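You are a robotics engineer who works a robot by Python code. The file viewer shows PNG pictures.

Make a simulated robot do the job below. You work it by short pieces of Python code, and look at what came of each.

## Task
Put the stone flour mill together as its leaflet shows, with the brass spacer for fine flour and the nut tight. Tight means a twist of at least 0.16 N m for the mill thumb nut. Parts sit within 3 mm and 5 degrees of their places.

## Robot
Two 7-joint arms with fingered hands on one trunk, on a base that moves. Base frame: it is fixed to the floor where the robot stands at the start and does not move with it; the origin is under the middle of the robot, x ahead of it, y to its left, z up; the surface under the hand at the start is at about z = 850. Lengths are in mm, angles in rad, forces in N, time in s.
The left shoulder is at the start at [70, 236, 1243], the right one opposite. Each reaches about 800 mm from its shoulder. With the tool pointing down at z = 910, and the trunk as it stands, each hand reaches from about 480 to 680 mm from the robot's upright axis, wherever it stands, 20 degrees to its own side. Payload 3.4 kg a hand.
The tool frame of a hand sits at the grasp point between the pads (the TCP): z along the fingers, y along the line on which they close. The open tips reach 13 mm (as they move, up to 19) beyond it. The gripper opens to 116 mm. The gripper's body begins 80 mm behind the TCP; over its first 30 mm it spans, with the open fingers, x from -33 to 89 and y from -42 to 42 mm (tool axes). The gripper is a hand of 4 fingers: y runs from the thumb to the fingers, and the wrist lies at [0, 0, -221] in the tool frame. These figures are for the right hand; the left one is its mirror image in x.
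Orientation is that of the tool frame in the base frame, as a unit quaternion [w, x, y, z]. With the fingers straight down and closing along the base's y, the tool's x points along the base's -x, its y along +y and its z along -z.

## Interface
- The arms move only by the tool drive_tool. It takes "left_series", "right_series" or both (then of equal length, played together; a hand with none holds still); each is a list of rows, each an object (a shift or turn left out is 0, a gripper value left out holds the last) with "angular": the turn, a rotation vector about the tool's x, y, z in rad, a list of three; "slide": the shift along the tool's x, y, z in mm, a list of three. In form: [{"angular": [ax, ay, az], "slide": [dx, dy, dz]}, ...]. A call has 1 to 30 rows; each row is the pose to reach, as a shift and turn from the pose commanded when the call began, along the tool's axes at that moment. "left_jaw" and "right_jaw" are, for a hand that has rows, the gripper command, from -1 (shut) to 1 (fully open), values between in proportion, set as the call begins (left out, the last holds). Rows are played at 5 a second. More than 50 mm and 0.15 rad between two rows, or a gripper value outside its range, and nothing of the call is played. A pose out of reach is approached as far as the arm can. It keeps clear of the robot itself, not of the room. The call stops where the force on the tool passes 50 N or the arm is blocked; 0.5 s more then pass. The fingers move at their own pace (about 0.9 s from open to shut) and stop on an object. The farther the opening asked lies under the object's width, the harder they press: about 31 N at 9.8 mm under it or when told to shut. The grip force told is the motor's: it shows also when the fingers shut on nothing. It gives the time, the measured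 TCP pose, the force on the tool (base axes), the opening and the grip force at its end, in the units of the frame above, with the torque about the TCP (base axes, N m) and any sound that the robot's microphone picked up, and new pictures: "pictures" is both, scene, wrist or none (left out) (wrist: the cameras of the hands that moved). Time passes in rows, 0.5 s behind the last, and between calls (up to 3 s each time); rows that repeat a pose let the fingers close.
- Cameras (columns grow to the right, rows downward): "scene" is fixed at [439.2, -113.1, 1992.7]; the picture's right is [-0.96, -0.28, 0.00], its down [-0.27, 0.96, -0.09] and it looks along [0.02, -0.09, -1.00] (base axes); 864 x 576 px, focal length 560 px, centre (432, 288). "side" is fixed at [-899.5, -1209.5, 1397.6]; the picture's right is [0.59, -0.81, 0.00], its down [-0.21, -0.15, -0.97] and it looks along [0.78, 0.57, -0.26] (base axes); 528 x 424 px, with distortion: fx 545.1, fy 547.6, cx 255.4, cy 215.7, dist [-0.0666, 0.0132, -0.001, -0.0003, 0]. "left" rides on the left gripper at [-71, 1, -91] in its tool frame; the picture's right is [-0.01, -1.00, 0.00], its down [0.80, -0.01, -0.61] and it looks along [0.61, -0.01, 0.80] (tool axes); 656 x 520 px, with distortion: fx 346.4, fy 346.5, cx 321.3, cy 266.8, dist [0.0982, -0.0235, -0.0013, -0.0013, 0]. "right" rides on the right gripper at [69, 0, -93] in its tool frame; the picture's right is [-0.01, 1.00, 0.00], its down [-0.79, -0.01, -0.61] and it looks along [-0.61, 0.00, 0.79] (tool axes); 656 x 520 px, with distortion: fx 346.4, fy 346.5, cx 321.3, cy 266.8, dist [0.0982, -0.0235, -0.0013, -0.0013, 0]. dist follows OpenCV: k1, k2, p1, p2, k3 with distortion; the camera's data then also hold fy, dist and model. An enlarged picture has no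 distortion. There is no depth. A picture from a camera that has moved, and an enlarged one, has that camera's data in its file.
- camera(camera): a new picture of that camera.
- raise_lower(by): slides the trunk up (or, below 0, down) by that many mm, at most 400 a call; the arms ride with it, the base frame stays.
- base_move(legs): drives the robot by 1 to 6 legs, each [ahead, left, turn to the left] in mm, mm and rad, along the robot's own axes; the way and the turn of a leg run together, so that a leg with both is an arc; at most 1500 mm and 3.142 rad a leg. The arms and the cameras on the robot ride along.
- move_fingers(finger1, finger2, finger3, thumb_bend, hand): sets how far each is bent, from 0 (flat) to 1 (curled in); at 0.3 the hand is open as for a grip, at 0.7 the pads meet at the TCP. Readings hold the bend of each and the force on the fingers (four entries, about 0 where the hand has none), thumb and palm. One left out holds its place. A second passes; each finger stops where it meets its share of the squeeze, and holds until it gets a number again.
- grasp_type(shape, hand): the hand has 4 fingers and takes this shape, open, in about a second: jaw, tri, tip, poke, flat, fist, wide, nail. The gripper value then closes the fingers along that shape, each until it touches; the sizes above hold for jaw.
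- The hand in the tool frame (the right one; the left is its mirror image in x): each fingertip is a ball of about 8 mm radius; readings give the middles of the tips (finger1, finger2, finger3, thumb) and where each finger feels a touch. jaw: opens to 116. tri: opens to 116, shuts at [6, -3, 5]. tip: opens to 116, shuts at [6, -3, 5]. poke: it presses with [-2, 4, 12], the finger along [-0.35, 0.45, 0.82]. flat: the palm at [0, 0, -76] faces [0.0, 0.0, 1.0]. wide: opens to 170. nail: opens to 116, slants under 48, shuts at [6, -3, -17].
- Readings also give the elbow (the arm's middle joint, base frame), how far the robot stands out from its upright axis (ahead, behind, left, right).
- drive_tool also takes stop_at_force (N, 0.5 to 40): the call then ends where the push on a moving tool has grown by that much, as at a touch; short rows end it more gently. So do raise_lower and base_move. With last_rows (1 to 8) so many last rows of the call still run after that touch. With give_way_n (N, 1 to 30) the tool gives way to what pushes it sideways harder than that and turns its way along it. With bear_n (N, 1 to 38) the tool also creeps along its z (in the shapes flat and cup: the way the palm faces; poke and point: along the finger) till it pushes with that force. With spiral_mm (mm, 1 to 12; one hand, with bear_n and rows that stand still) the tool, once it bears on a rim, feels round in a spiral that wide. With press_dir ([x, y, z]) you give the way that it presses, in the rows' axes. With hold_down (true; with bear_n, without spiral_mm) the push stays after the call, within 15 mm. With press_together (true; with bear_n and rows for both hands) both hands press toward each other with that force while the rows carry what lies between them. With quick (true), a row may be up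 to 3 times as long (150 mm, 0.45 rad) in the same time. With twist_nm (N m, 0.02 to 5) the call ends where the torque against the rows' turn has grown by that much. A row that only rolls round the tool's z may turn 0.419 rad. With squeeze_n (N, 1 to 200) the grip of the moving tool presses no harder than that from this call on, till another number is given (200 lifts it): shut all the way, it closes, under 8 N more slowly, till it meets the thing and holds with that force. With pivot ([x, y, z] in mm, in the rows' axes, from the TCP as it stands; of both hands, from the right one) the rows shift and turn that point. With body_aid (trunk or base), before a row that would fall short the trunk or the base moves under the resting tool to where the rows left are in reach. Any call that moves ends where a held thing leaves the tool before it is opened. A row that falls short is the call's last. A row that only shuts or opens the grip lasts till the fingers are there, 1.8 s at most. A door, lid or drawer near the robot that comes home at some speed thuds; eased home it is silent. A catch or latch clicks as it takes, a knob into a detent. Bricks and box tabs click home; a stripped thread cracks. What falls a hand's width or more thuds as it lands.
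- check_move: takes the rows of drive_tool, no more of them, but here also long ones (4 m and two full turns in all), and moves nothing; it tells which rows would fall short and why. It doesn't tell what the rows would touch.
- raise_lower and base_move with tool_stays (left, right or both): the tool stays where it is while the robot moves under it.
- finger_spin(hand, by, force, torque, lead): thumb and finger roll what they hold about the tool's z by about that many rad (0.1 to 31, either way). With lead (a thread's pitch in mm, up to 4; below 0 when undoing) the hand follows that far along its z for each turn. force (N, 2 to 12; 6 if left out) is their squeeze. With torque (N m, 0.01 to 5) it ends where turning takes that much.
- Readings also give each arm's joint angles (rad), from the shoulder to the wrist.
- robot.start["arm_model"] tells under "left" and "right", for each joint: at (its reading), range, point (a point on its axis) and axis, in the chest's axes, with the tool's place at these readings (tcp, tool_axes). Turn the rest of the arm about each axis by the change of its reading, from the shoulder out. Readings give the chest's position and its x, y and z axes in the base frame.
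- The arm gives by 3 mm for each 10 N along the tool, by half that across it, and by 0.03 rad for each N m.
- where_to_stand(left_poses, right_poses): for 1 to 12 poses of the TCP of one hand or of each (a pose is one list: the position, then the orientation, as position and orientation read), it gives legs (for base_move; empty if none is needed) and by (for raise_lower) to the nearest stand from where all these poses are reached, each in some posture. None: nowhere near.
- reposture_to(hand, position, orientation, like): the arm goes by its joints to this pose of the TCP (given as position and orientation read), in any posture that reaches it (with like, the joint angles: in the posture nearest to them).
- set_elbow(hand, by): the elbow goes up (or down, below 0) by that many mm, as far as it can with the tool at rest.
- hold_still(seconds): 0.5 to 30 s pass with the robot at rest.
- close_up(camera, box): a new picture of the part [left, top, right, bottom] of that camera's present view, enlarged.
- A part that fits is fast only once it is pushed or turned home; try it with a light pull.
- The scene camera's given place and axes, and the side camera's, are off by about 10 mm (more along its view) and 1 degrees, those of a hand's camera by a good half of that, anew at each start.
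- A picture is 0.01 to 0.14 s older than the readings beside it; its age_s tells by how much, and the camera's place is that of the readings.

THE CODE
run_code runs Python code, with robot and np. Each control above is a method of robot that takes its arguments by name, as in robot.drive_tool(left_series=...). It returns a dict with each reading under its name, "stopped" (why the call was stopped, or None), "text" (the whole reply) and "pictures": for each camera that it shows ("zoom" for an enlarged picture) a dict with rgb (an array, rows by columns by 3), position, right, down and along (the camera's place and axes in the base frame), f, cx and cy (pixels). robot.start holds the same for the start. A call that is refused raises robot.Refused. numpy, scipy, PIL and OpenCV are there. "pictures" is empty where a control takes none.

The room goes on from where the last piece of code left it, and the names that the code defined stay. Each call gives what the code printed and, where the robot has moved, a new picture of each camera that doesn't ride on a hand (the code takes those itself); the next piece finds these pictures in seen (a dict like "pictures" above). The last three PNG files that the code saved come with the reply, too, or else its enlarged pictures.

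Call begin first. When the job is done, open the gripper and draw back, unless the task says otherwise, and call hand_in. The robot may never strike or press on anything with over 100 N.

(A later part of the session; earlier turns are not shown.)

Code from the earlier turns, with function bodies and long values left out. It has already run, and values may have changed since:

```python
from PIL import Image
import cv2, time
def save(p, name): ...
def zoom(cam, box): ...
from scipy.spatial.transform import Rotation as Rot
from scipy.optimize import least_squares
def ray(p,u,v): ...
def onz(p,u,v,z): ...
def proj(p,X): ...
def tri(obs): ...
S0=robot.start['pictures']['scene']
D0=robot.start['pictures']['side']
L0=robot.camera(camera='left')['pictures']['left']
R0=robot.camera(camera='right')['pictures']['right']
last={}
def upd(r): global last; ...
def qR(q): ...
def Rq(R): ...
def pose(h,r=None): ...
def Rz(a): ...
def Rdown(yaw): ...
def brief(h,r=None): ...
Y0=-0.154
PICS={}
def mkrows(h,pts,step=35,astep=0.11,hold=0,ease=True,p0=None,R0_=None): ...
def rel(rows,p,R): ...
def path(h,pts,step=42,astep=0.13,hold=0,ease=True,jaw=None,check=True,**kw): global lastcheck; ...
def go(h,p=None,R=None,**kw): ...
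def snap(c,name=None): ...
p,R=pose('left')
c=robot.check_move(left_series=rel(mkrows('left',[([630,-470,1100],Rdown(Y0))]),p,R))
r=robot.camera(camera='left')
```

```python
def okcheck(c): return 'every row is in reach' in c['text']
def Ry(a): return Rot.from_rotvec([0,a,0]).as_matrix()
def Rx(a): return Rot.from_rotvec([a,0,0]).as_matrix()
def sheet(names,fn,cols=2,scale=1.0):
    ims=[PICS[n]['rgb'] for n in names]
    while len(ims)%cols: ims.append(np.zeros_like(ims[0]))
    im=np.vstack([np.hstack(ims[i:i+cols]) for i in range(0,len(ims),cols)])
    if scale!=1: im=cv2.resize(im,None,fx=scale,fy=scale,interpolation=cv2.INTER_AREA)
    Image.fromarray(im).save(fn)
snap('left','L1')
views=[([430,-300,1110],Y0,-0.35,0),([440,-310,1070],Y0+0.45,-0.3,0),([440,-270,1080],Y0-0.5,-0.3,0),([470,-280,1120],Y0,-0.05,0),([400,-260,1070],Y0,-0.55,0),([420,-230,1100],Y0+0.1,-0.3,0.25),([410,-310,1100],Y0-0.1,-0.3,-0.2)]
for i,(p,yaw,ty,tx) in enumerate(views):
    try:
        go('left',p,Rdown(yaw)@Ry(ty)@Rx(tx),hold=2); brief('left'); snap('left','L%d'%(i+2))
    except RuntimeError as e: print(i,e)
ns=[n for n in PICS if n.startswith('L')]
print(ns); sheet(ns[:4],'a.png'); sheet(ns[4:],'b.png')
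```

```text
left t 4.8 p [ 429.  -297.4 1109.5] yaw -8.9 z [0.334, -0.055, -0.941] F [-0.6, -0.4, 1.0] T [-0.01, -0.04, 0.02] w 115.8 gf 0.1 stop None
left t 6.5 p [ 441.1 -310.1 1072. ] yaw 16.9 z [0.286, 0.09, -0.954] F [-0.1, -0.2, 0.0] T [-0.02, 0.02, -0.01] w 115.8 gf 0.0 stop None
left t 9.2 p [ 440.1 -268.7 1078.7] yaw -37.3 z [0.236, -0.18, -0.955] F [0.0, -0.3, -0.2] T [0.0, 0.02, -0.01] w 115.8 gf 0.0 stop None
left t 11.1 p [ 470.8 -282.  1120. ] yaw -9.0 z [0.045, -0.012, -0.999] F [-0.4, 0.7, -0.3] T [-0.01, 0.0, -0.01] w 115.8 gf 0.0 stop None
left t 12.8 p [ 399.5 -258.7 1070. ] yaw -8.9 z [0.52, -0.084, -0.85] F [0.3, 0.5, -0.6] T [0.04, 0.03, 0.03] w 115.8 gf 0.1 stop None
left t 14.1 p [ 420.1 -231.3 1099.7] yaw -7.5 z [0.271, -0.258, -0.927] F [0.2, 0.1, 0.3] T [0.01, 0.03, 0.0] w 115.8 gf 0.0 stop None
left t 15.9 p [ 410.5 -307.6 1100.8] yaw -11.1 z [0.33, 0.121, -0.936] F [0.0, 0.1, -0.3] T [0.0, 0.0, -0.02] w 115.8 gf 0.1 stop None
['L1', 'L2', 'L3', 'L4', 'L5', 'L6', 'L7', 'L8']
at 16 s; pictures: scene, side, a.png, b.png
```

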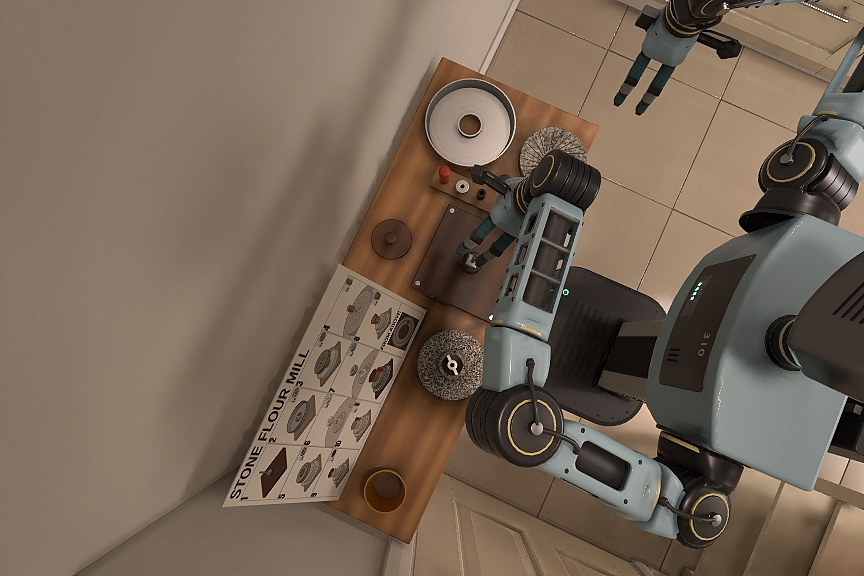

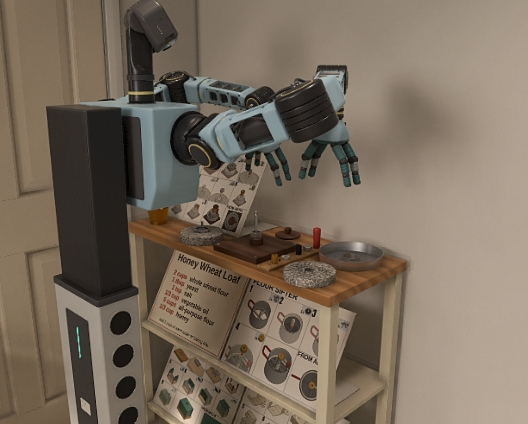

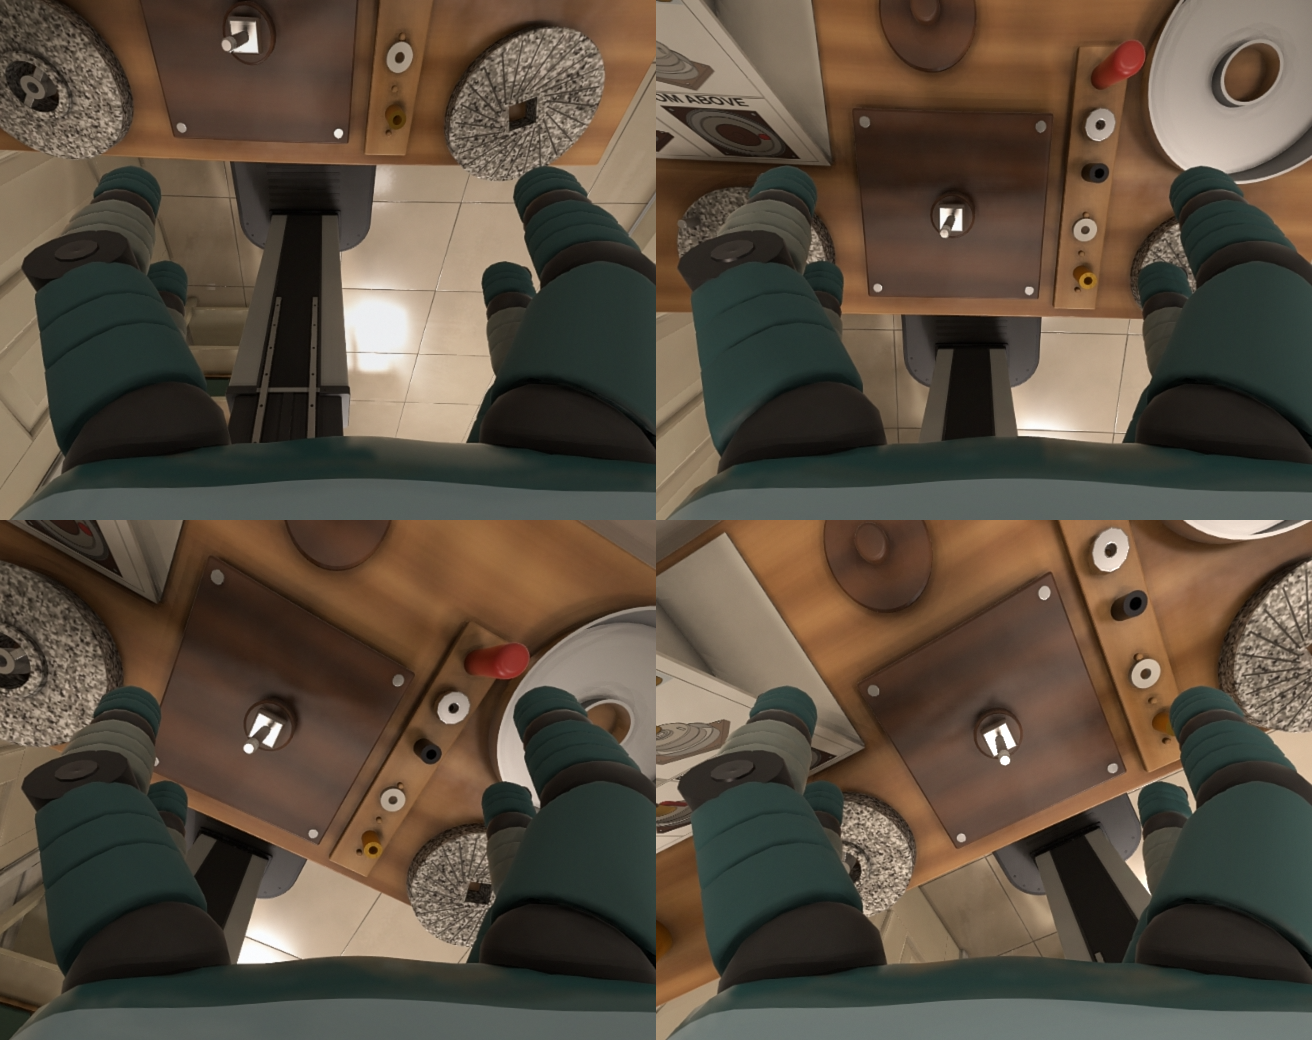

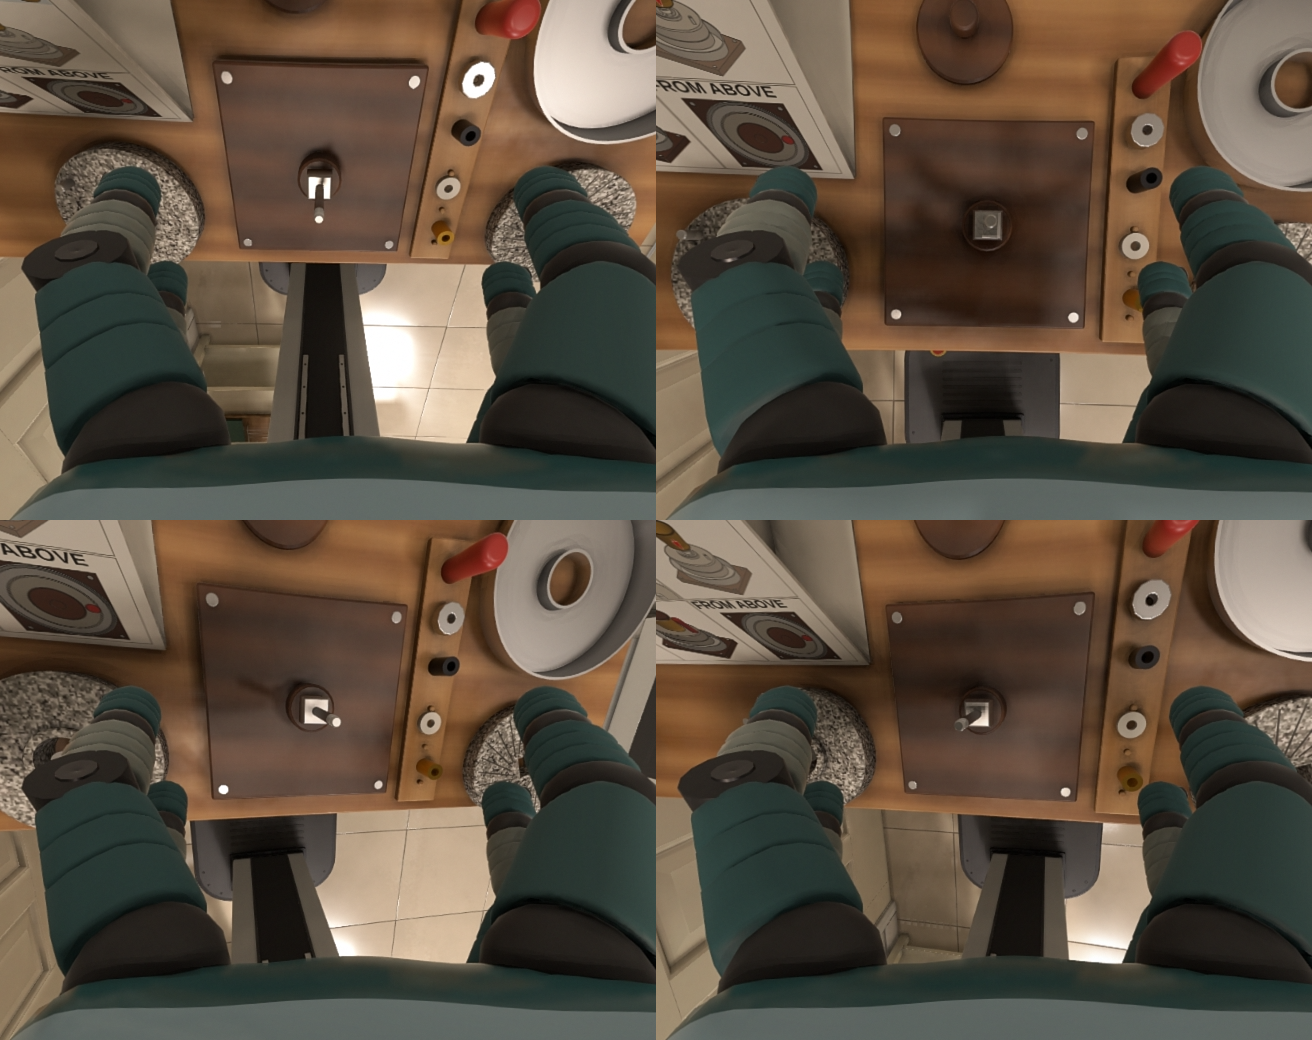

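```python
def wallgap():
    e=np.array(last['left_elbow']); return 363-(0.155*e[0]+0.988*e[1])
for p in ([420,-170,1140],[420,-50,1150]):
    go('left',p,Rdown(Y0)); print(last['left_elbow'],'wall gap',wallgap(), last['stands out'], last['left_joint angles'])
brief('left')
snap('left','L9')
views=[([330,-400,1130],Y0,0.0,0),([380,-350,1090],Y0,0.3,0),([370,-340,1070],Y0+0.45,0.3,0),([380,-320,1080],Y0-0.5,0.3,0),([420,-320,1070],Y0,0.55,0),([380,-400,1100],Y0+0.1,0.3,-0.25),([380,-470,1100],Y0-0.1,0.3,0.1),([400,-540,1080],Y0,0.4,0)]
for i,(p,yaw,ty,tx) in enumerate(views):
    try:
        go('right',p,Rdown(yaw)@Ry(ty)@Rx(tx),hold=2); brief('right'); snap('right','R%d'%(i+1))
    except RuntimeError as e: print(i,e)
ns=[n for n in PICS if n.startswith('R')]
print(ns); sheet(ns[:4],'a.png'); sheet(ns[4:],'b.png')
```

```text
[318.1, 118.2, 1322.2] wall gap 196.9129 [536.0, 263.0, 428.0, 573.0] [1.901, 0.604, -1.592, 1.777, -1.276, 1.67, -0.389]
[268.2, 204.2, 1304.6] wall gap 119.67940000000002 [519.0, 263.0, 512.0, 573.0] [1.93, 0.99, -1.585, 1.941, -1.276, 1.768, -0.595]
left t 18.8 p [ 418.5  -50.8 1150.1] yaw -8.9 z [-0.008, 0.003, -1.0] F [-0.4, 0.6, 0.7] T [0.04, 0.02, 0.02] w 115.8 gf 0.0 stop None
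right t 21.6 p [ 328.8 -397.4 1131.4] yaw -8.6 z [-0.002, 0.002, -1.0] F [0.4, -0.5, -0.4] T [0.02, 0.01, 0.01] w 115.7 gf 0.1 stop None
CHECK: right hand would fall short: row 3, 4, 5, 6 (row 3: joint 1, 2 at its end (1 is at the shoulder); short by 13.0 mm and 0.052 rad; another posture of the arm reaches the last pose; with body_aid the robot looks for a place from which the rows are in reach)
right fingertips at the last pose, as now bent (base frame): [[371.0, -284.0, 1091.0], [407.0, -290.0, 1080.0], [386.0, -420.0, 1080.0], [350.0, -415.0, 1091.0]]
1 would fall short
CHECK: right hand would fall short: row 4, 5, 6, 7, 8 (row 4: joint 1, 2 at its end (1 is at the shoulder); short by 17.0 mm and 0.087 rad; another posture of the arm reaches the last pose; with body_aid the robot looks for a place from which the rows are in reach)
right fingertips at the last pose, as now bent (base frame): [[332.0, -285.0, 1071.0], [367.0, -275.0, 1059.0], [405.0, -401.0, 1060.0], [370.0, -411.0, 1071.0]]
2 would fall short
CHECK: right hand would fall short: row 5, 6, 7, 8, 9 (row 5: joint 1, 2, 7 at its end (1 is at the shoulder); short by 12.0 mm and 0.052 rad; another posture of the arm reaches the last pose; with body_aid the robot looks for a place from which the rows are in reach)
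right fingertips at the last pose, as now bent (base frame): [[405.0, -258.0, 1081.0], [434.0, -281.0, 1070.0], [353.0, -385.0, 1070.0], [324.0, -363.0, 1081.0]]
3 would fall short
CHECK: right hand would fall short: row 4, 5, 6, 7, 8, 9 (row 4: joint 1, 2 at its end (1 is at the shoulder); short by 30.0 mm and 0.122 rad; another posture of the arm reaches the last pose; with body_aid the robot looks for a place from which the rows are in reach)
right fingertips at the last pose, as now bent (base frame): [[412.0, -255.0, 1076.0], [444.0, -260.0, 1056.0], [423.0, -390.0, 1056.0], [391.0, -385.0, 1076.0]]
4 would fall short
right t 23.2 p [ 379.1 -403.3 1101.8] yaw -7.4 z [-0.275, 0.262, -0.925] F [0.3, -0.3, 0.1] T [0.03, -0.01, 0.02] w 115.7 gf 0.0 stop None
right t 24.7 p [ 379.2 -468.7 1100.7] yaw -13.5 z [-0.308, -0.023, -0.951] F [-0.1, -0.6, -0.1] T [-0.03, 0.0, 0.0] w 115.7 gf 0.1 stop None
right t 25.8 p [ 402.  -539.4 1078.2] yaw -8.6 z [-0.383, 0.057, -0.922] F [-0.3, -0.3, 0.0] T [0.04, 0.0, 0.0] w 115.7 gf 0.0 stop None
['R1', 'R6', 'R7', 'R8']
Traceback (most recent call last):
  File "code9", line 14, in <module>
    print(ns); sheet(ns[:4],'a.png'); sheet(ns[4:],'b.png')
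                                      ~~~~~^^^^^^^^^^^^^^^^
  File "code8", line 8, in sheet
    im=np.vstack([np.hstack(ims[i:i+cols]) for i in range(0,len(ims),cols)])
ValueError: need at least one array to concatenate
at 26 s; pictures: scene, side, a.png
```

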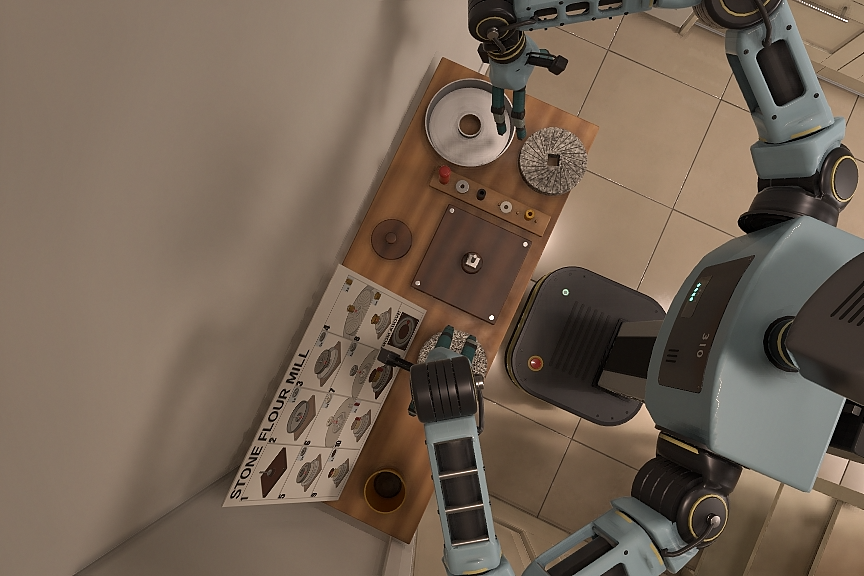

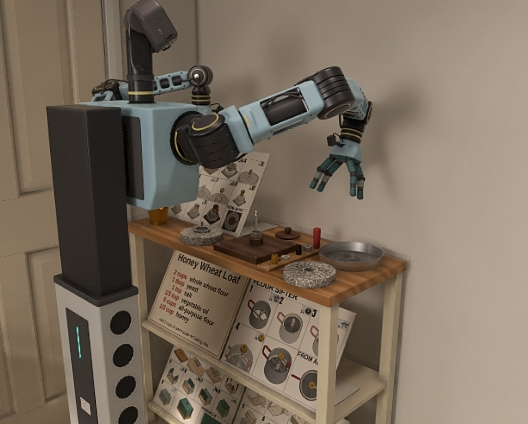

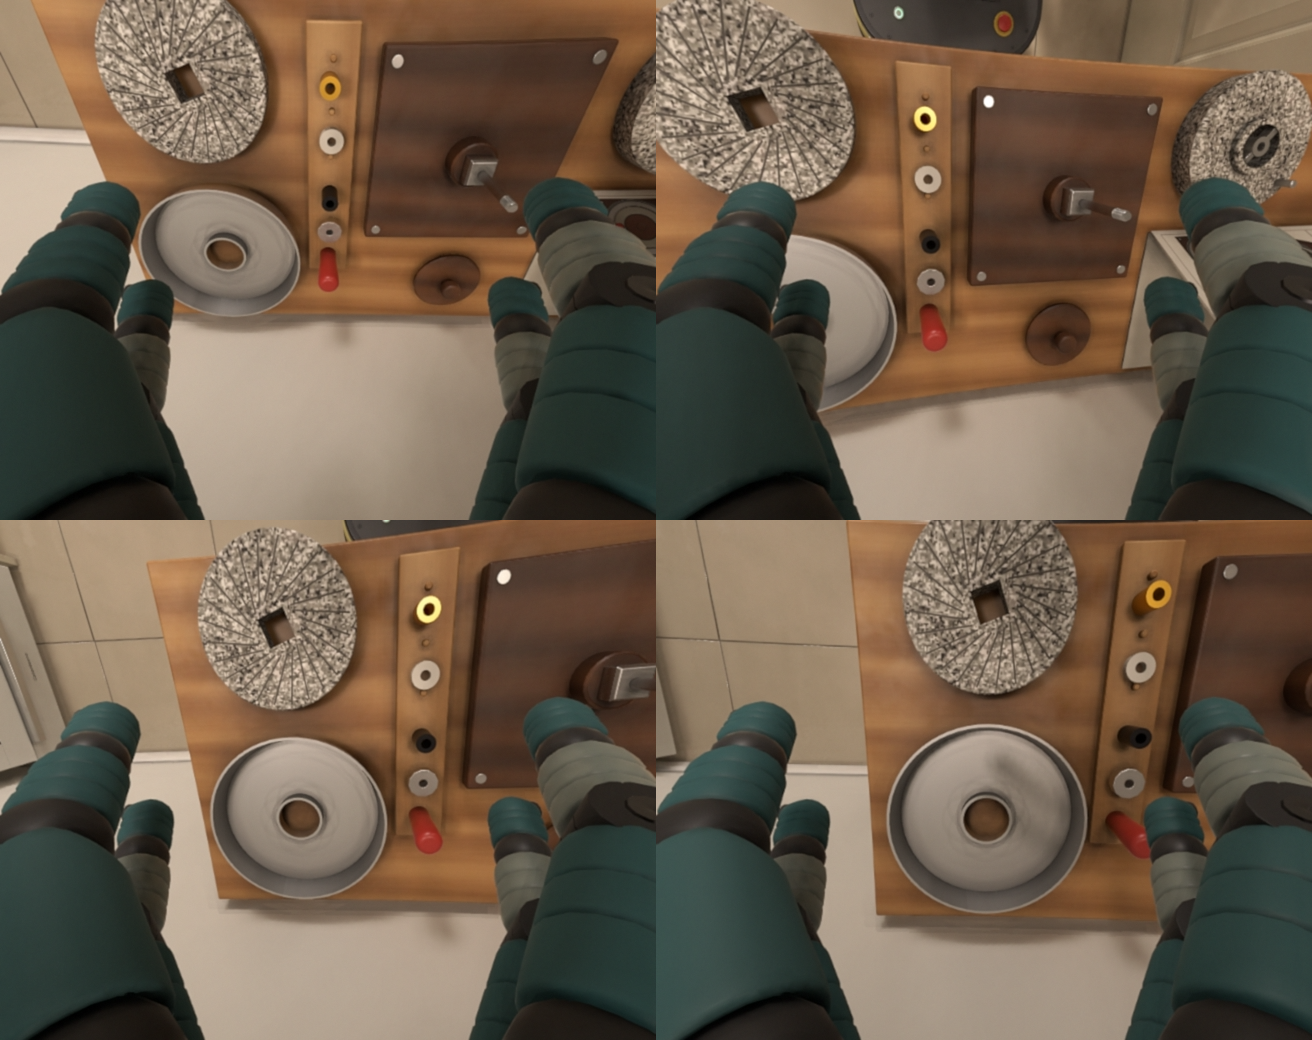

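```python
AM=robot.start['arm_model']
def fk(h,q,r=None):
    r=r or last
    m=AM[h]; T=np.eye(4); pts=[]
    for i in range(7):
        a=np.array(m['axis'][i]);a/=np.linalg.norm(a);c=np.array(m['point'][i])
        pts.append((T@np.r_[c,1])[:3])
        Ri=Rot.from_rotvec(a*(q[i]-m['at'][i])).as_matrix()
        Ti=np.eye(4);Ti[:3,:3]=Ri;Ti[:3,3]=c-Ri@c
        T=T@Ti
    C=np.array(r['chest axes']).T; c0=np.array(r['chest position'])
    p=(T@np.r_[m['tcp'],1])[:3]; R=T[:3,:3]@np.array(m['tool_axes']).T
    return c0+C@p, C@R, [c0+C@x for x in pts]
for h in('left','right'):
    p,R,pts=fk(h,last[h+'_joint angles']); print(h,last[h+'_joint angles'],p,pose(h)[0],Rot.from_matrix(R.T@pose(h)[1]).magnitude(),pts[3],last[h+'_elbow'])
def ik(h,p,R,q0,w=0.3):
    rg=np.array(AM[h]['range']); mid=rg.mean(1); half=(rg[:,1]-rg[:,0])/2
    def f(q):
        pp,RR,_=fk(h,q)
        return np.r_[(pp-p),200*Rot.from_matrix(R.T@RR).as_rotvec(),w*3*((q-mid)/half)**3,w*0.3*(q-q0)]
    s=least_squares(f,np.clip(q0,rg[:,0]+1e-3,rg[:,1]-1e-3),bounds=(rg[:,0],rg[:,1]))
    return s.x,np.linalg.norm(s.fun[:6])
rng=np.random.default_rng(0)
for tgt,yaw in (([410,-268,1000],Y0),([410,-268,1000],Y0+1.57),([410,-268,900],Y0),([303,-513,870],Y0),([488,-550,870],Y0)):
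    print(tgt,yaw)
    got=[]
    for k in range(10):
        rg=np.array(AM['right']['range']); q,e=ik('right',np.array(tgt,float),Rdown(yaw),rng.uniform(rg[:,0],rg[:,1]))
        if e<2 and not any(np.abs(q-g).max()<0.5 for g in got):
            got.append(q); print('  ',q,round(e,2),fk('right',q)[2][3])
```

```text
left [1.934, 0.99, -1.583, 1.943, -1.272, 1.773, -0.592] [ 417.38  -46.1  1149.58] [ 420.2  -48.8 1150. ] 0.001674925422236218 [ 268.5   209.89 1303.32] [266.6, 210.3, 1304.6]
right [-1.059, 2.517, 0.853, 1.297, -0.883, 1.688, 2.016] [ 400.57 -537.25 1078.87] [ 402.  -539.4 1078.2] 0.002314138123125582 [ 193.22 -615.74 1341.76] [192.4, -616.3, 1343.0]
[410, -268, 1000] -0.154
   [ 1.83  0.24 -1.93  1.6  -1.32  1.27  2.86] 0.01 [ 260.34 -520.55 1303.5 ]
   [ 1.62  0.29 -1.69  1.6   1.61 -1.46 -0.26] 0.0 [ 263.1  -533.12 1253.  ]
[410, -268, 1000] 1.4160000000000001
   [ 1.71  0.27 -1.79  1.6  -1.45  1.39  1.31] 0.0 [ 262.65 -529.82 1273.5 ]
   [ 1.61  0.29 -1.68  1.6   1.6  -1.47 -1.83] 0.0 [ 263.06 -533.5  1250.44]
[410, -268, 900] -0.154
   [ 1.31  0.26 -1.63  1.52  1.33 -1.43 -0.29] 0.0 [ 255.73 -525.96 1171.67]
   [ 1.29  0.27 -1.61  1.52 -1.83  1.44  2.85] 0.01 [ 254.6  -526.08 1167.92]
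[303, -513, 870] -0.154
   [-1.07  2.32  0.43  2.08 -1.61  0.75  2.65] 0.01 [ 156.23 -660.03 1314.51]
   [ 0.06 -0.36  0.27  2.08  2.73  2.01  1.12] 0.01 [  60.47 -360.5   986.99]
[488, -550, 870] -0.154
   [ 1.68 -0.38  2.35  1.13  1.1   0.97  1.02] 0.01 [ 275.29 -401.07 1251.18]
   [ 1.3   0.66 -1.61  1.13 -1.68  1.29  2.06] 0.0 [ 204.34 -619.32 1178.97]
   [ 0.8  -0.31  0.63  1.13  2.5   1.7   1.18] 0.01 [ 218.64 -408.04 1075.33]
   [ 1.23  0.65 -1.49  1.13  1.38 -1.34 -1.09] 0.0 [ 200.81 -618.54 1166.99]
at 26 s; pictures: none, as the robot has not moved
```

```python
go('right',[280,-620,1180],Rdown(Y0)); brief('right'); print(last['right_joint angles'])
tp=np.array([300,-560,1180.]); tR=Rdown(Y0+np.pi/2)
q,e=ik('right',tp,tR,np.array([1.9,1.0,-1.6,1.9,-1.3,1.7,1.0])); print(q,e,fk('right',q)[2][3])
r=upd(robot.reposture_to(hand='right',position=tp.tolist(),orientation=Rq(tR),like=q.tolist())); brief('right'); print(last['right_joint angles'],last['right_elbow'])
```

```text
right t 28.3 p [ 278.7 -623.3 1179. ] yaw -8.5 z [-0.002, 0.004, -1.0] F [-0.6, 0.1, 0.4] T [-0.02, 0.02, -0.04] w 115.7 gf 0.1 stop None
[-0.37, 1.747, 0.801, 1.99, -1.23, 1.878, 2.14]
[ 2.14  1.28 -1.68  2.02 -1.22  1.88  0.79] 0.0034859915367476606 [  54.22 -708.66 1299.02]
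right t 32.1 p [ 300.  -560.5 1181.2] yaw 81.2 z [0.0, 0.0, -1.0] F [1.1, 0.4, -0.1] T [0.02, 0.0, 0.0] w 115.7 gf 0.1 stop None
[2.073, 1.283, -1.604, 2.033, -1.232, 1.901, 0.806] [56.0, -709.5, 1296.7]
at 32 s; pictures: scene, side
```

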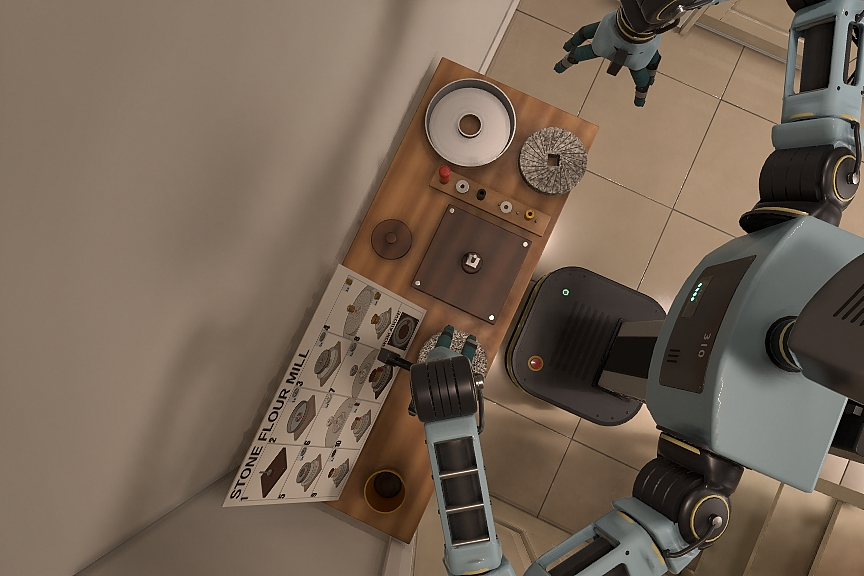

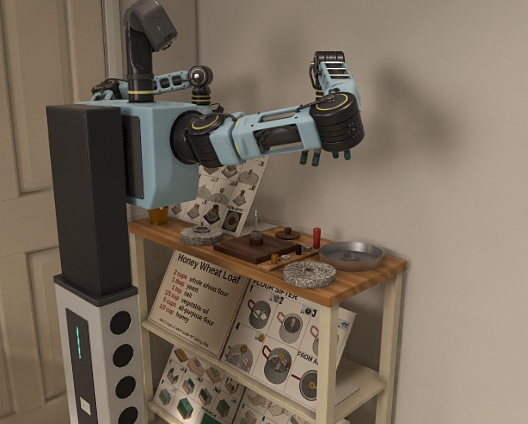

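```python
H=np.pi/2
views=[([400,-450,1090],Y0+H,0.1,0),([410,-360,1070],Y0+H,0.3,0),([410,-330,1080],Y0+H+0.7,0.3,0),([440,-350,1080],Y0+2*H,0.25,0),([400,-380,1060],Y0+2*H,0.5,0),([410,-480,1060],Y0+2*H,0.3,0.0),([380,-520,1050],Y0+H+0.6,0.35,0)]
for i,(p,yaw,ty,tx) in enumerate(views):
    try:
        go('right',p,Rdown(yaw)@Ry(ty)@Rx(tx),hold=2); brief('right'); snap('right','R%d'%(i+10))
    except RuntimeError as e: print(i,e)
ns=[n for n in PICS if n.startswith('R')][4:]
print(ns); sheet(ns[:4],'a.png'); sheet(ns[4:],'b.png')
```

```text
right t 34.7 p [ 400.4 -449.1 1088.8] yaw 81.1 z [-0.019, -0.095, -0.995] F [-0.4, -0.5, 0.7] T [0.04, -0.03, -0.02] w 115.7 gf 0.0 stop None
right t 36.0 p [ 407.7 -359.3 1070.8] yaw 81.5 z [-0.04, -0.296, -0.954] F [-0.6, 0.4, -0.6] T [0.02, 0.0, -0.01] w 115.7 gf 0.1 stop None
right t 38.1 p [ 410.7 -331.4 1078.7] yaw 120.9 z [0.149, -0.259, -0.954] F [0.2, 0.0, 0.3] T [0.01, 0.02, -0.03] w 115.7 gf 0.0 stop None
right t 40.6 p [ 440.9 -349.7 1081.4] yaw 171.2 z [0.246, -0.035, -0.969] F [-1.1, -0.3, -0.8] T [0.01, -0.03, 0.02] w 115.7 gf 0.0 stop None
right t 41.8 p [ 400.3 -382.  1060.6] yaw 171.3 z [0.473, -0.071, -0.878] F [0.2, 0.4, 0.7] T [0.0, 0.0, 0.02] w 115.7 gf 0.0 stop None
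right t 43.2 p [ 409.5 -477.9 1058.6] yaw 171.2 z [0.29, -0.044, -0.956] F [-0.9, 0.2, 0.3] T [-0.01, 0.05, 0.01] w 115.7 gf 0.0 stop None
right t 45.9 p [ 380.2 -520.9 1050.3] yaw 115.4 z [0.149, -0.311, -0.939] F [-0.5, -1.0, 0.5] T [0.02, -0.04, -0.03] w 115.7 gf 0.1 stop None
['R10', 'R11', 'R12', 'R13', 'R14', 'R15', 'R16']
at 46 s; pictures: scene, side, a.png, b.png
```

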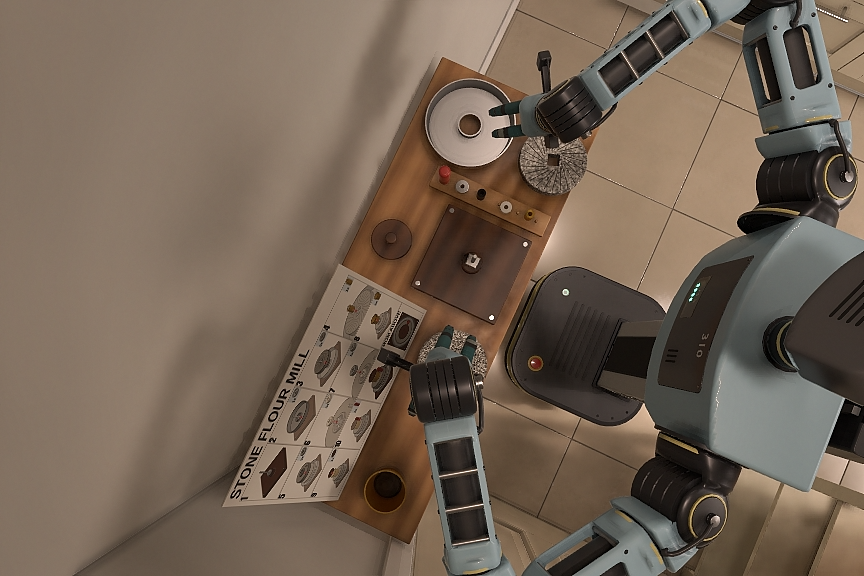

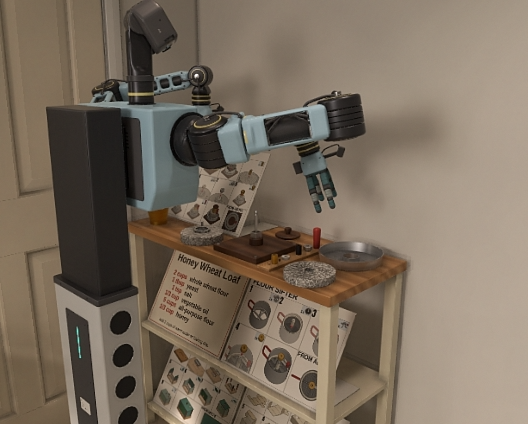

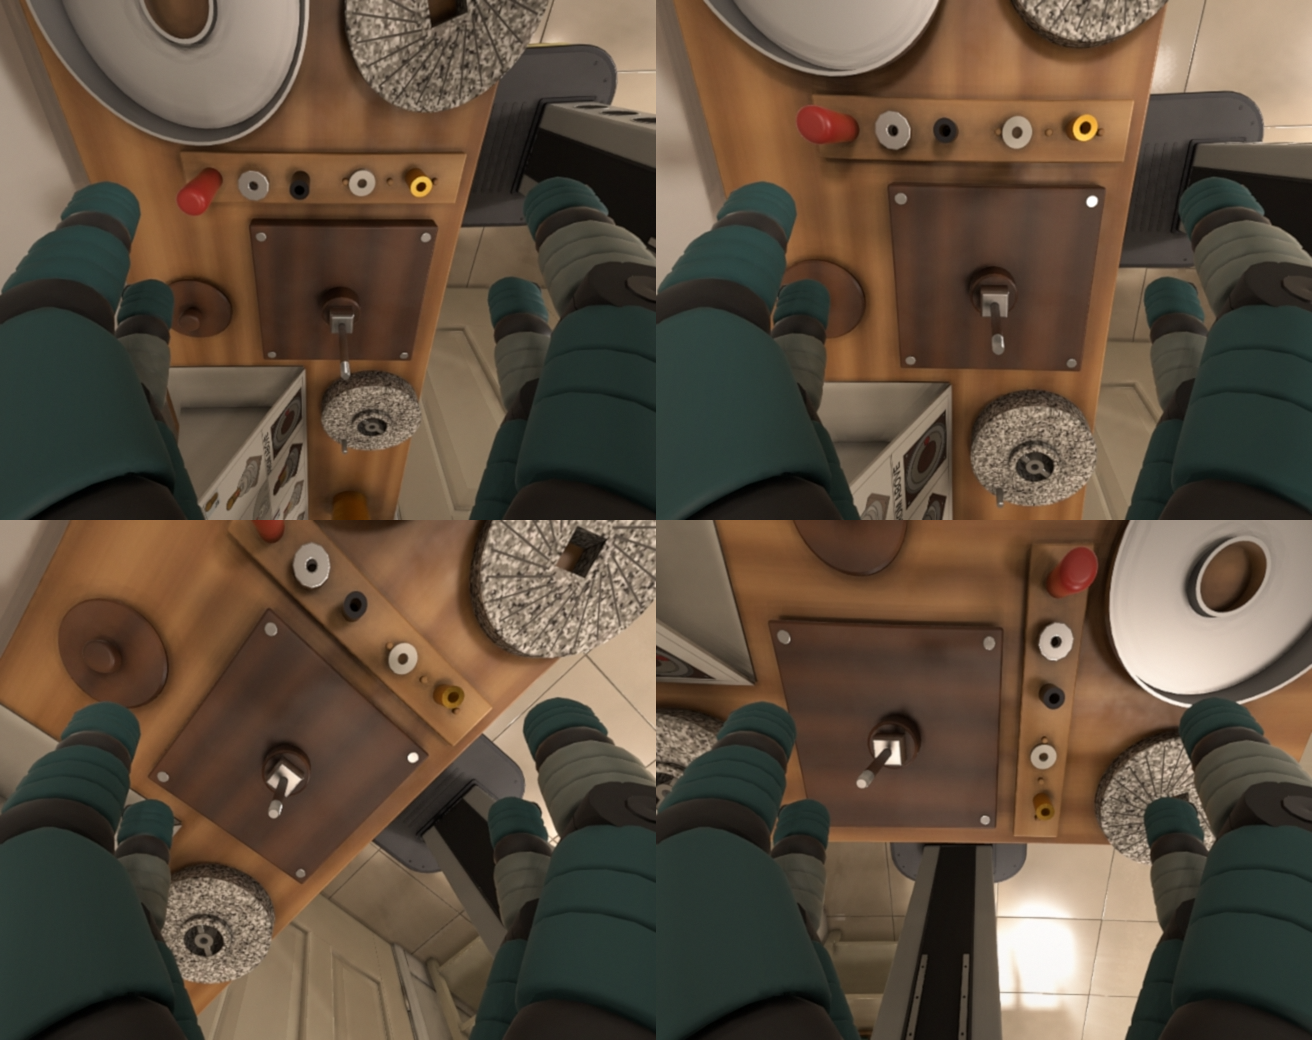

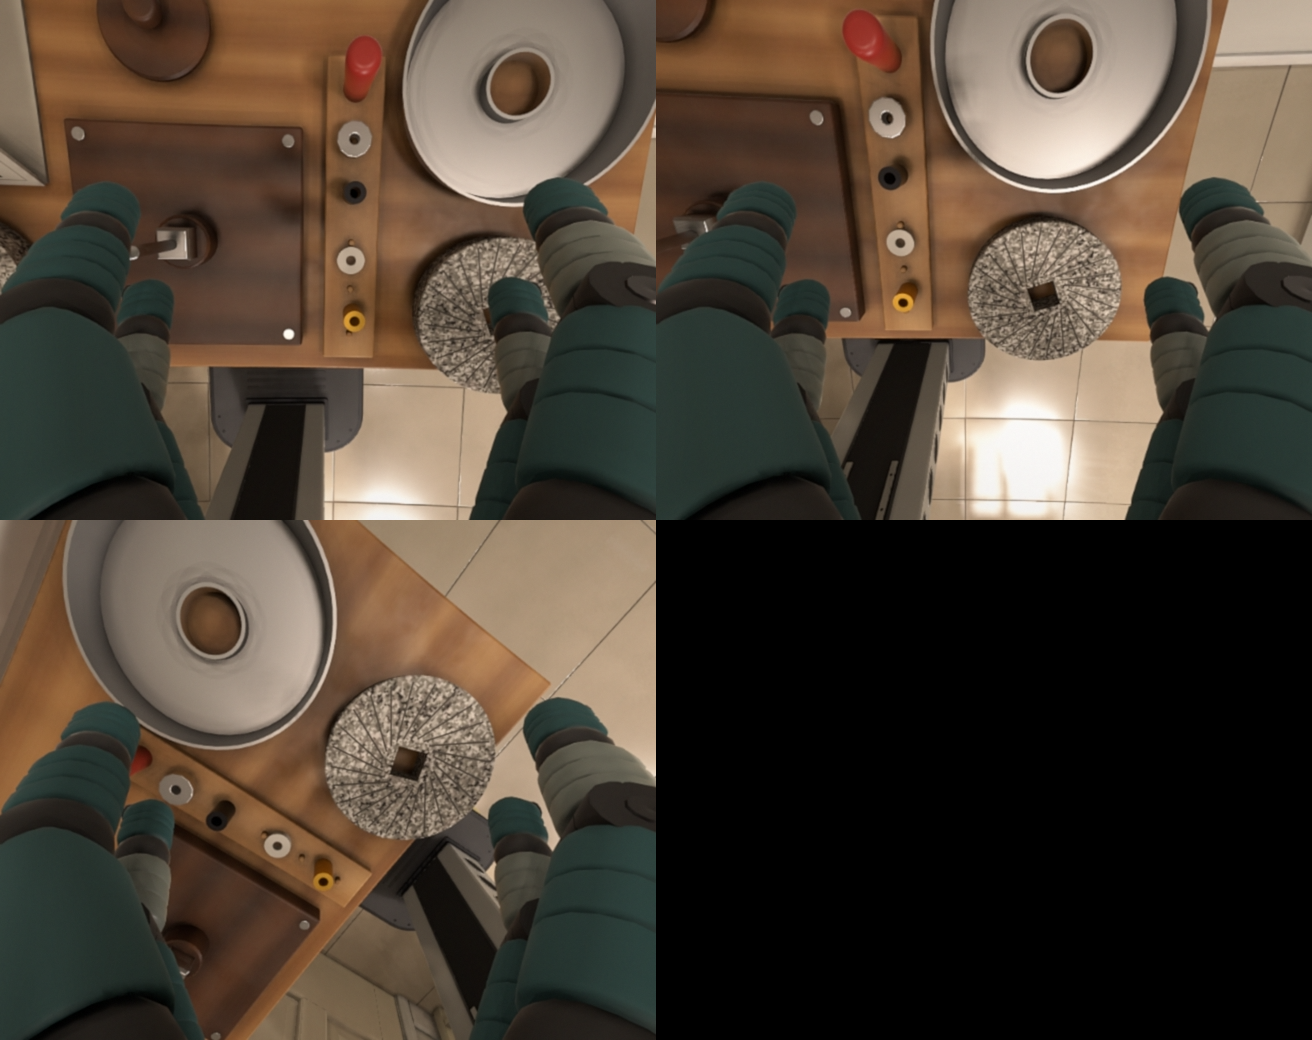

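```python
from scipy import ndimage as ndi
L0['hand']='left';R0['hand']='right';PICS['L0']=L0;PICS['R0']=R0
P0={'sNR':[316,-337,876],'sNL':[341,-180,876],'sFR':[472,-362,876],'sFL':[496,-205,876],'wash':[367,-397,870],'nut':[463,-412,876]}
RAD={'sNR':4.5,'sNL':4.5,'sFR':4.5,'sFL':4.5,'wash':11,'nut':12}
def blob(p,X,rad,search=14):
    uv=proj(p,X)[0]; dist=np.dot(np.array(X)-p['position'],p['along'])
    if dist<50: return None
    rp=rad*p['f']/dist; W=int(rp*1.5+search); u,v=int(round(uv[0])),int(round(uv[1]))
    im=p['rgb'].astype(float); h,w=im.shape[:2]
    if u<rp+4 or v<rp+4 or u>w-rp-4 or v>h-rp-4: return None
    x0,y0=max(0,u-W),max(0,v-W); sub=im[y0:v+W+1,x0:u+W+1]
    big=cv2.resize(sub,None,fx=4,fy=4,interpolation=cv2.INTER_CUBIC)
    b=big[...,2]; bg=np.median(b); hi=np.percentile(b,100-100*0.5*np.pi*rp*rp/ (sub.shape[0]*sub.shape[1]))
    if hi-bg<25: return None
    m=ndi.binary_fill_holes(b>(bg+hi)/2); lab,n=ndi.label(m); best=None
    for i in range(1,n+1):
        a=(lab==i).sum()/16
        if 0.5*np.pi*rp*rp<a<1.7*np.pi*rp*rp:
            yy,xx=np.nonzero(lab==i); c=np.array([(xx.mean()+0.5)/4-0.5+x0,(yy.mean()+0.5)/4-0.5+y0])
            ev=np.linalg.eigvalsh(np.cov(xx,yy)); 
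            if a*16/(4*np.pi*np.sqrt(ev[0]*ev[1]))<0.95 or ev[0]/ev[1]<0.4: continue
            d=np.linalg.norm(c-uv)
            if d<search and (best is None or d<best[0]): best=(d,c)
    return None if best is None else best[1]
CAL={'left':np.zeros(6),'right':np.zeros(6)}
def corr(p,c=None):
    if c is None: c=CAL[p['hand']]
    M=np.array([p['right'],p['down'],p['along']]).T
    U,_,Vt=np.linalg.svd(M); M=U@Vt
    M2=M@Rot.from_rotvec(c[3:6]).as_matrix()
    q=dict(p); q['position']=np.array(p['position'])+M@c[:3]; q['right'],q['down'],q['along']=M2.T
    return q
def bundle(names,P,search):
    obs=[]
    for n in names:
        for k in P:
            c=blob(corr(PICS[n]),P[k],RAD[k],search)
            if c is not None: obs.append((n,k,c))
    ks=list(P)
    def f(x):
        cal={'left':x[:6],'right':x[6:12]}; X=dict(zip(ks,x[12:].reshape(-1,3)))
        cp={n:corr(PICS[n],cal[PICS[n]['hand']]) for n in names}
        return np.r_[np.concatenate([proj(cp[n],X[k])[0]-c for n,k,c in obs]),x[:3]/10,x[6:9]/10,x[3:6]/0.02,x[9:12]/0.02]
    s=least_squares(f,np.r_[CAL['left'],CAL['right'],np.array([P[k] for k in ks],float).ravel()],loss='soft_l1',x_scale='jac')
    CAL['left'],CAL['right']=s.x[:6],s.x[6:12]
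    res=s.fun[:2*len(obs)].reshape(-1,2)
    return dict(zip(ks,s.x[12:].reshape(-1,3))),obs,res
names=[n for n in PICS if n not in('L0','R0')]
P,obs,res=bundle(names,P0,16); P,obs,res=bundle(names,P,6)
print(len(obs),np.sqrt((res**2).mean()))
for k in P: print(k,P[k])
for h in CAL: print(h,CAL[h][:3],np.degrees(CAL[h][3:]))
for n in names: 
    rr=np.array([r for o,r in zip(obs,res) if o[0]==n]); 
    if len(rr): print(n,len(rr),rr.mean(0),rr.std(0))
for n in('L0','R0'):
    for k in P:
        c=blob(corr(PICS[n]),P[k],RAD[k],10)
        if c is not None: print(n,k,proj(corr(PICS[n]),P[k])[0]-c)
```

```text
97 0.6410992207146845
sNR [ 317.2  -332.12  873.99]
sNL [ 345.95 -169.01  873.58]
sFR [ 479.72 -361.19  873.83]
sFL [ 508.86 -198.75  874.39]
wash [ 373.73 -397.45  870.39]
nut [ 471.62 -414.42  877.95]
left [-1.5   7.63 -7.87] [ 0.61 -0.94  0.33]
right [-2.43 -2.19  1.63] [-0.29 -0.17  0.17]
L1 3 [0.32 0.24] [0.14 0.16]
L2 6 [0.08 0.09] [0.14 0.14]
L3 5 [-0.32 -0.07] [0.14 0.18]
L4 6 [0.16 0.06] [0.21 0.16]
L5 6 [-1.32 -0.25] [0.18 0.18]
L6 6 [0.57 0.28] [0.2 0.1]
L7 6 [-0.21  0.68] [0.19 0.15]
L8 5 [ 0.28 -2.01] [0.33 0.59]
L9 1 [ 1.06 -0.72] [0. 0.]
R1 5 [0.56 1.16] [0.3  0.43]
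R6 6 [-0.4  -1.15] [0.15 0.19]
R7 4 [0.28 0.13] [0.34 0.43]
R8 3 [-0.75 -0.57] [0.22 0.19]
R10 6 [-0.06  0.39] [0.17 0.1 ]
R11 6 [0.07 0.32] [0.23 0.42]
R12 6 [-0.22 -0.05] [0.21 0.25]
R13 5 [ 0.48 -0.19] [0.08 0.09]
R14 5 [-0.06 -0.1 ] [0.34 0.11]
R15 4 [0.63 0.29] [0.25 0.21]
R16 3 [-1.07 -0.27] [0.14 0.16]
L0 sNL [ 0.5  -0.73]
R0 sNR [-0.92  1.11]
R0 sNL [-0.26  0.43]
R0 sFR [-0.56  0.63]
R0 sFL [-0.71  0.77]
R0 wash [-0.69  1.09]
R0 nut [-0.47  0.92]
at 46 s; pictures: none, as the robot has not moved
```

```python
def refine(p,P=P,keys=None,search=6):
    q=corr(p); ob=[(P[k],blob(q,P[k],RAD[k],search)) for k in (keys or P)]
    ob=[(X,c) for X,c in ob if c is not None]
    if not ob: return q
    def f(x):
        qq=corr(q,x)
        return np.r_[np.concatenate([(proj(qq,X)[0]-c)/0.2 for X,c in ob]),x[:3]/0.5,x[3:]/0.002]
    s=least_squares(f,np.zeros(6),x_scale='jac'); return corr(q,s.x)
C={n:refine(PICS[n]) for n in PICS}
def circ(c,r,n=72,a0=0,a1=2*np.pi):
    a=np.linspace(a0,a1,n); return np.c_[c[0]+r*np.cos(a),c[1]+r*np.sin(a),np.full(n,c[2])]
def crop(p,X,half,size=600,curves=(),pts=(),gain=1.0):
    uv=proj(p,X)[0]; d=np.dot(np.array(X)-p['position'],p['along']); hp=half*p['f']/d; s=size/(2*hp)
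    M=np.array([[s,0,size/2-s*uv[0]],[0,s,size/2-s*uv[1]]])
    im=cv2.warpAffine(p['rgb'],M,(size,size),flags=cv2.INTER_CUBIC)
    im=np.clip(im*gain,0,255).astype(np.uint8).copy()
    cols=[(0,255,0),(0,200,255),(255,0,255),(255,255,0),(255,60,60),(120,120,255)]
    for i,cv in enumerate(curves):
        q=proj(p,cv)*s+M[:,2]; cv2.polylines(im,[np.round(q*16).astype(np.int32)],False,cols[i%6],1,cv2.LINE_AA,4)
    for X in pts:
        q=proj(p,X)[0]*s+M[:,2]; cv2.drawMarker(im,tuple(int(round(t)) for t in q),(255,0,0),cv2.MARKER_CROSS,12,1)
    return im
def grid(ims,fn,cols=2):
    ims=list(ims)
    while len(ims)%cols: ims.append(np.zeros_like(ims[0]))
    Image.fromarray(np.vstack([np.hstack(ims[i:i+cols]) for i in range(0,len(ims),cols)])).save(fn)
def ortho(p,c,half,size=600,yaw=0,gain=1.0):
    # view from above on plane z=c[2]; up = +x(yaw), left = +y
    t=(np.arange(size)-(size-1)/2)*2*half/size; U,V=np.meshgrid(t,t)
    ex=np.array([np.cos(yaw),np.sin(yaw),0]);ey=np.array([-np.sin(yaw),np.cos(yaw),0])
    X=np.array(c)+(-V.ravel()[:,None])*ex+(-U.ravel()[:,None])*ey
    uv=proj(p,X).astype(np.float32).reshape(size,size,2)
    im=cv2.remap(p['rgb'],uv[...,0],uv[...,1],cv2.INTER_CUBIC)
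    return np.clip(im*gain,0,255).astype(np.uint8)
print('pan collar top',tri([(C['R14'],522,83),(C['R15'],406,56),(C['R16'],210,102),(C['R7'],300,298),(C['R8'],331,299)]))
print('bed centre',tri([(C['R15'],388,296),(C['R16'],409,244),(C['R7'],277,108),(C['R8'],335,81),(C['R1'],184,81)]))
print('spindle top',tri([(C['L2'],289,233),(C['L3'],248,228),(C['L4'],349,241),(C['L5'],319,218),(C['L7'],337,202),(C['R12'],275,293),(C['R13'],206,263)]))
print('brass top',tri([(C['R10'],421,186),(C['R11'],429,127),(C['R14'],353,321),(C['R15'],247,302),(C['R16'],323,361),(C['R7'],428,89)]))
print('black top',tri([(C['R10'],299,190),(C['R11'],289,130),(C['R14'],355,192),(C['R15'],233,177),(C['R16'],216,301),(C['R7'],425,223)]))
print('red top',tri([(C['R10'],193,200),(C['R11'],156,122),(C['R14'],366,52),(C['R15'],204,28),(C['R7'],429,320)]))
print('lid knob',tri([(C['L4'],215,22),(C['R12'],101,135),(C['L6'],307,19),(C['R10'],190,322),(C['R6'],411,343)]))
print('runner hub',tri([(C['L0'],319.5,101),(C['L1'],32,88),(C['R11'],378,467),(C['R12'],203,421),(C['R6'],606,145)]))
```

```text
pan collar top (array([ 489.19, -547.74,  870.07]), [1.1, 0.9, 0.2, 1.6, 0.6])
bed centre (array([ 303.34, -516.09,  875.29]), [1.2, 0.6, 1.4, 1.2, 0.8])
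spindle top (array([ 413.14, -266.34,  979.09]), [0.6, 0.4, 0.8, 0.9, 0.5, 0.7, 0.6])
brass top (array([ 324.14, -391.41,  887.46]), [0.2, 0.5, 0.7, 0.1, 0.1, 0.3])
black top (array([ 430.1 , -407.74,  890.26]), [0.4, 0.5, 0.2, 0.8, 0.2, 0.7])
red top (array([ 512.9 , -423.05,  921.14]), [1.9, 1.2, 1.9, 2.6, 2.6])
lid knob (array([ 583.59, -273.3 ,  882.07]), [1.0, 1.5, 1.7, 0.6, 0.8])
runner hub (array([399.3 , -57.27, 891.63]), [0.9, 0.6, 0.5, 0.1, 1.0])
at 46 s; pictures: none, as the robot has not moved
```

```python
def fingermask(p):
    im=p['rgb'].astype(int); m=(im[...,1]>im[...,0]+6)&(im[...,2]>im[...,0]+4)
    return ndi.binary_dilation(ndi.binary_opening(m,iterations=1),iterations=6)
def feat(p,kind):
    im=p['rgb'].astype(np.float32)
    if kind=='gray': return im.mean(2)
    if kind=='blue': return im[...,2]
    if kind=='chroma': return 255*(im[...,2]+3)/(im[...,0]+3)
    if kind=='red': return 255*(im[...,0]+3)/(im[...,1]+im[...,2]+6)
def fitcirc(views,c,r,kind='gray',sign=0,win=(3,1.5,1),fix=(),n=120,sel=None,ridge=False,verbose=True):
    x=np.array([c[0],c[1],c[2],r],float)
    Fs=[(p,cv2.GaussianBlur(feat(p,kind),(0,0),0.7),fingermask(p)) for p in views]
    a=np.linspace(0,2*np.pi,n,endpoint=False); N=np.c_[np.cos(a),np.sin(a),0*a]
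    for w in win:
        data=[]
        for p,F,m in Fs:
            t=np.linspace(-w,w,31); X=x[:3]+N[:,None,:]*(x[3]+t)[None,:,None]
            uv=proj(p,X.reshape(-1,3)).reshape(n,31,2); h,wd=F.shape
            ok=(uv[...,0].min(1)>2)&(uv[...,1].min(1)>2)&(uv[...,0].max(1)<wd-3)&(uv[...,1].max(1)<h-3)
            V=ndi.map_coordinates(F,[uv[...,1],uv[...,0]],order=3,mode='nearest'); Mk=ndi.map_coordinates(m.astype(float),[uv[...,1],uv[...,0]],order=0).max(1)
            G=V*sign if ridge else np.gradient(V,axis=1)*(sign or 1)
            if not sign: G=np.abs(G)
            j=G.argmax(1); ok&=(Mk==0)&(j>0)&(j<30)
            if sel is not None:
                to=np.array(p['position'])-x[:3]; to[2]=0; 
                vis=(np.array(p['position'])-(x[:3]+N*x[3]))[:,:2]; d=(vis*N[:,:2]).sum(1)
                ok&=(d>0) if sel=='near' else (d<0)
            if ok.sum(): 
                rs=[ray(p,*uv[i,j[i]]) for i in np.nonzero(ok)[0]]
                data.append((rs[0][0],np.array([d for o,d in rs])))
        free=[i for i in range(4) if i not in fix]
        def f(y):
            xx=x.copy(); xx[free]=y
            return np.concatenate([np.linalg.norm((o+D*((xx[2]-o[2])/D[:,2])[:,None])[:,:2]-xx[:2],axis=1)-xx[3] for o,D in data])
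        s=least_squares(f,x[free],loss='cauchy',f_scale=0.4); x[free]=s.x
    if verbose: print('  circle',x,'n',len(s.fun),'med',round(float(np.median(np.abs(s.fun))),2))
    return x
V=[C[n] for n in('R1','R7','R8','R10','R14','R15','R16','L2','L7')]
print('pan rim'); pr=fitcirc(V,[489,-547.7,878],90,'gray',1,win=(6,4,2,2),ridge=True)
print('pan collar'); pc=fitcirc(V,[489,-547.7,869],22,'gray',1,win=(3,2,2),ridge=True)
print('bed top'); bt=fitcirc([C[n] for n in('R1','R6','R7','R8','R15','R16','L1','R12')],[303.3,-516,874],65,'chroma',-1,win=(6,3,2),sel='far')
print('runner top'); rt=fitcirc([C[n] for n in('L0','L1','L9','R11','R12','R6','R10','L3')],[399.3,-57.3,882],65,'chroma',-1,win=(6,3,2),sel='far')
grid([crop(C['R8'],pr[:3],110,curves=[circ(pr,pr[3]),circ(pc,pc[3]),circ([pr[0],pr[1],853],80),circ([pr[0],pr[1],850],21)]),crop(C['R16'],pr[:3],110,curves=[circ(pr,pr[3]),circ(pc,pc[3]),circ([pr[0],pr[1],853],80),circ([pr[0],pr[1],850],21)]),
 crop(C['R6'],bt[:3],90,curves=[circ(bt,bt[3]),circ([bt[0],bt[1],850],bt[3])]),crop(C['R12'],rt[:3],90,curves=[circ(rt,rt[3]),circ([rt[0],rt[1],850],rt[3])])],'a.png')
```

```text
pan rim
  circle [ 489.75 -548.34  882.33   92.37] n 709 med 0.13
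pan collar
  circle [ 489.75 -548.33  867.85   24.15] n 1016 med 0.27
bed top
  circle [ 304.22 -516.31  875.21   69.74] n 503 med 0.29
runner top
  circle [399.28 -57.35 881.02  69.55] n 420 med 0.39
at 46 s; pictures: a.png
```

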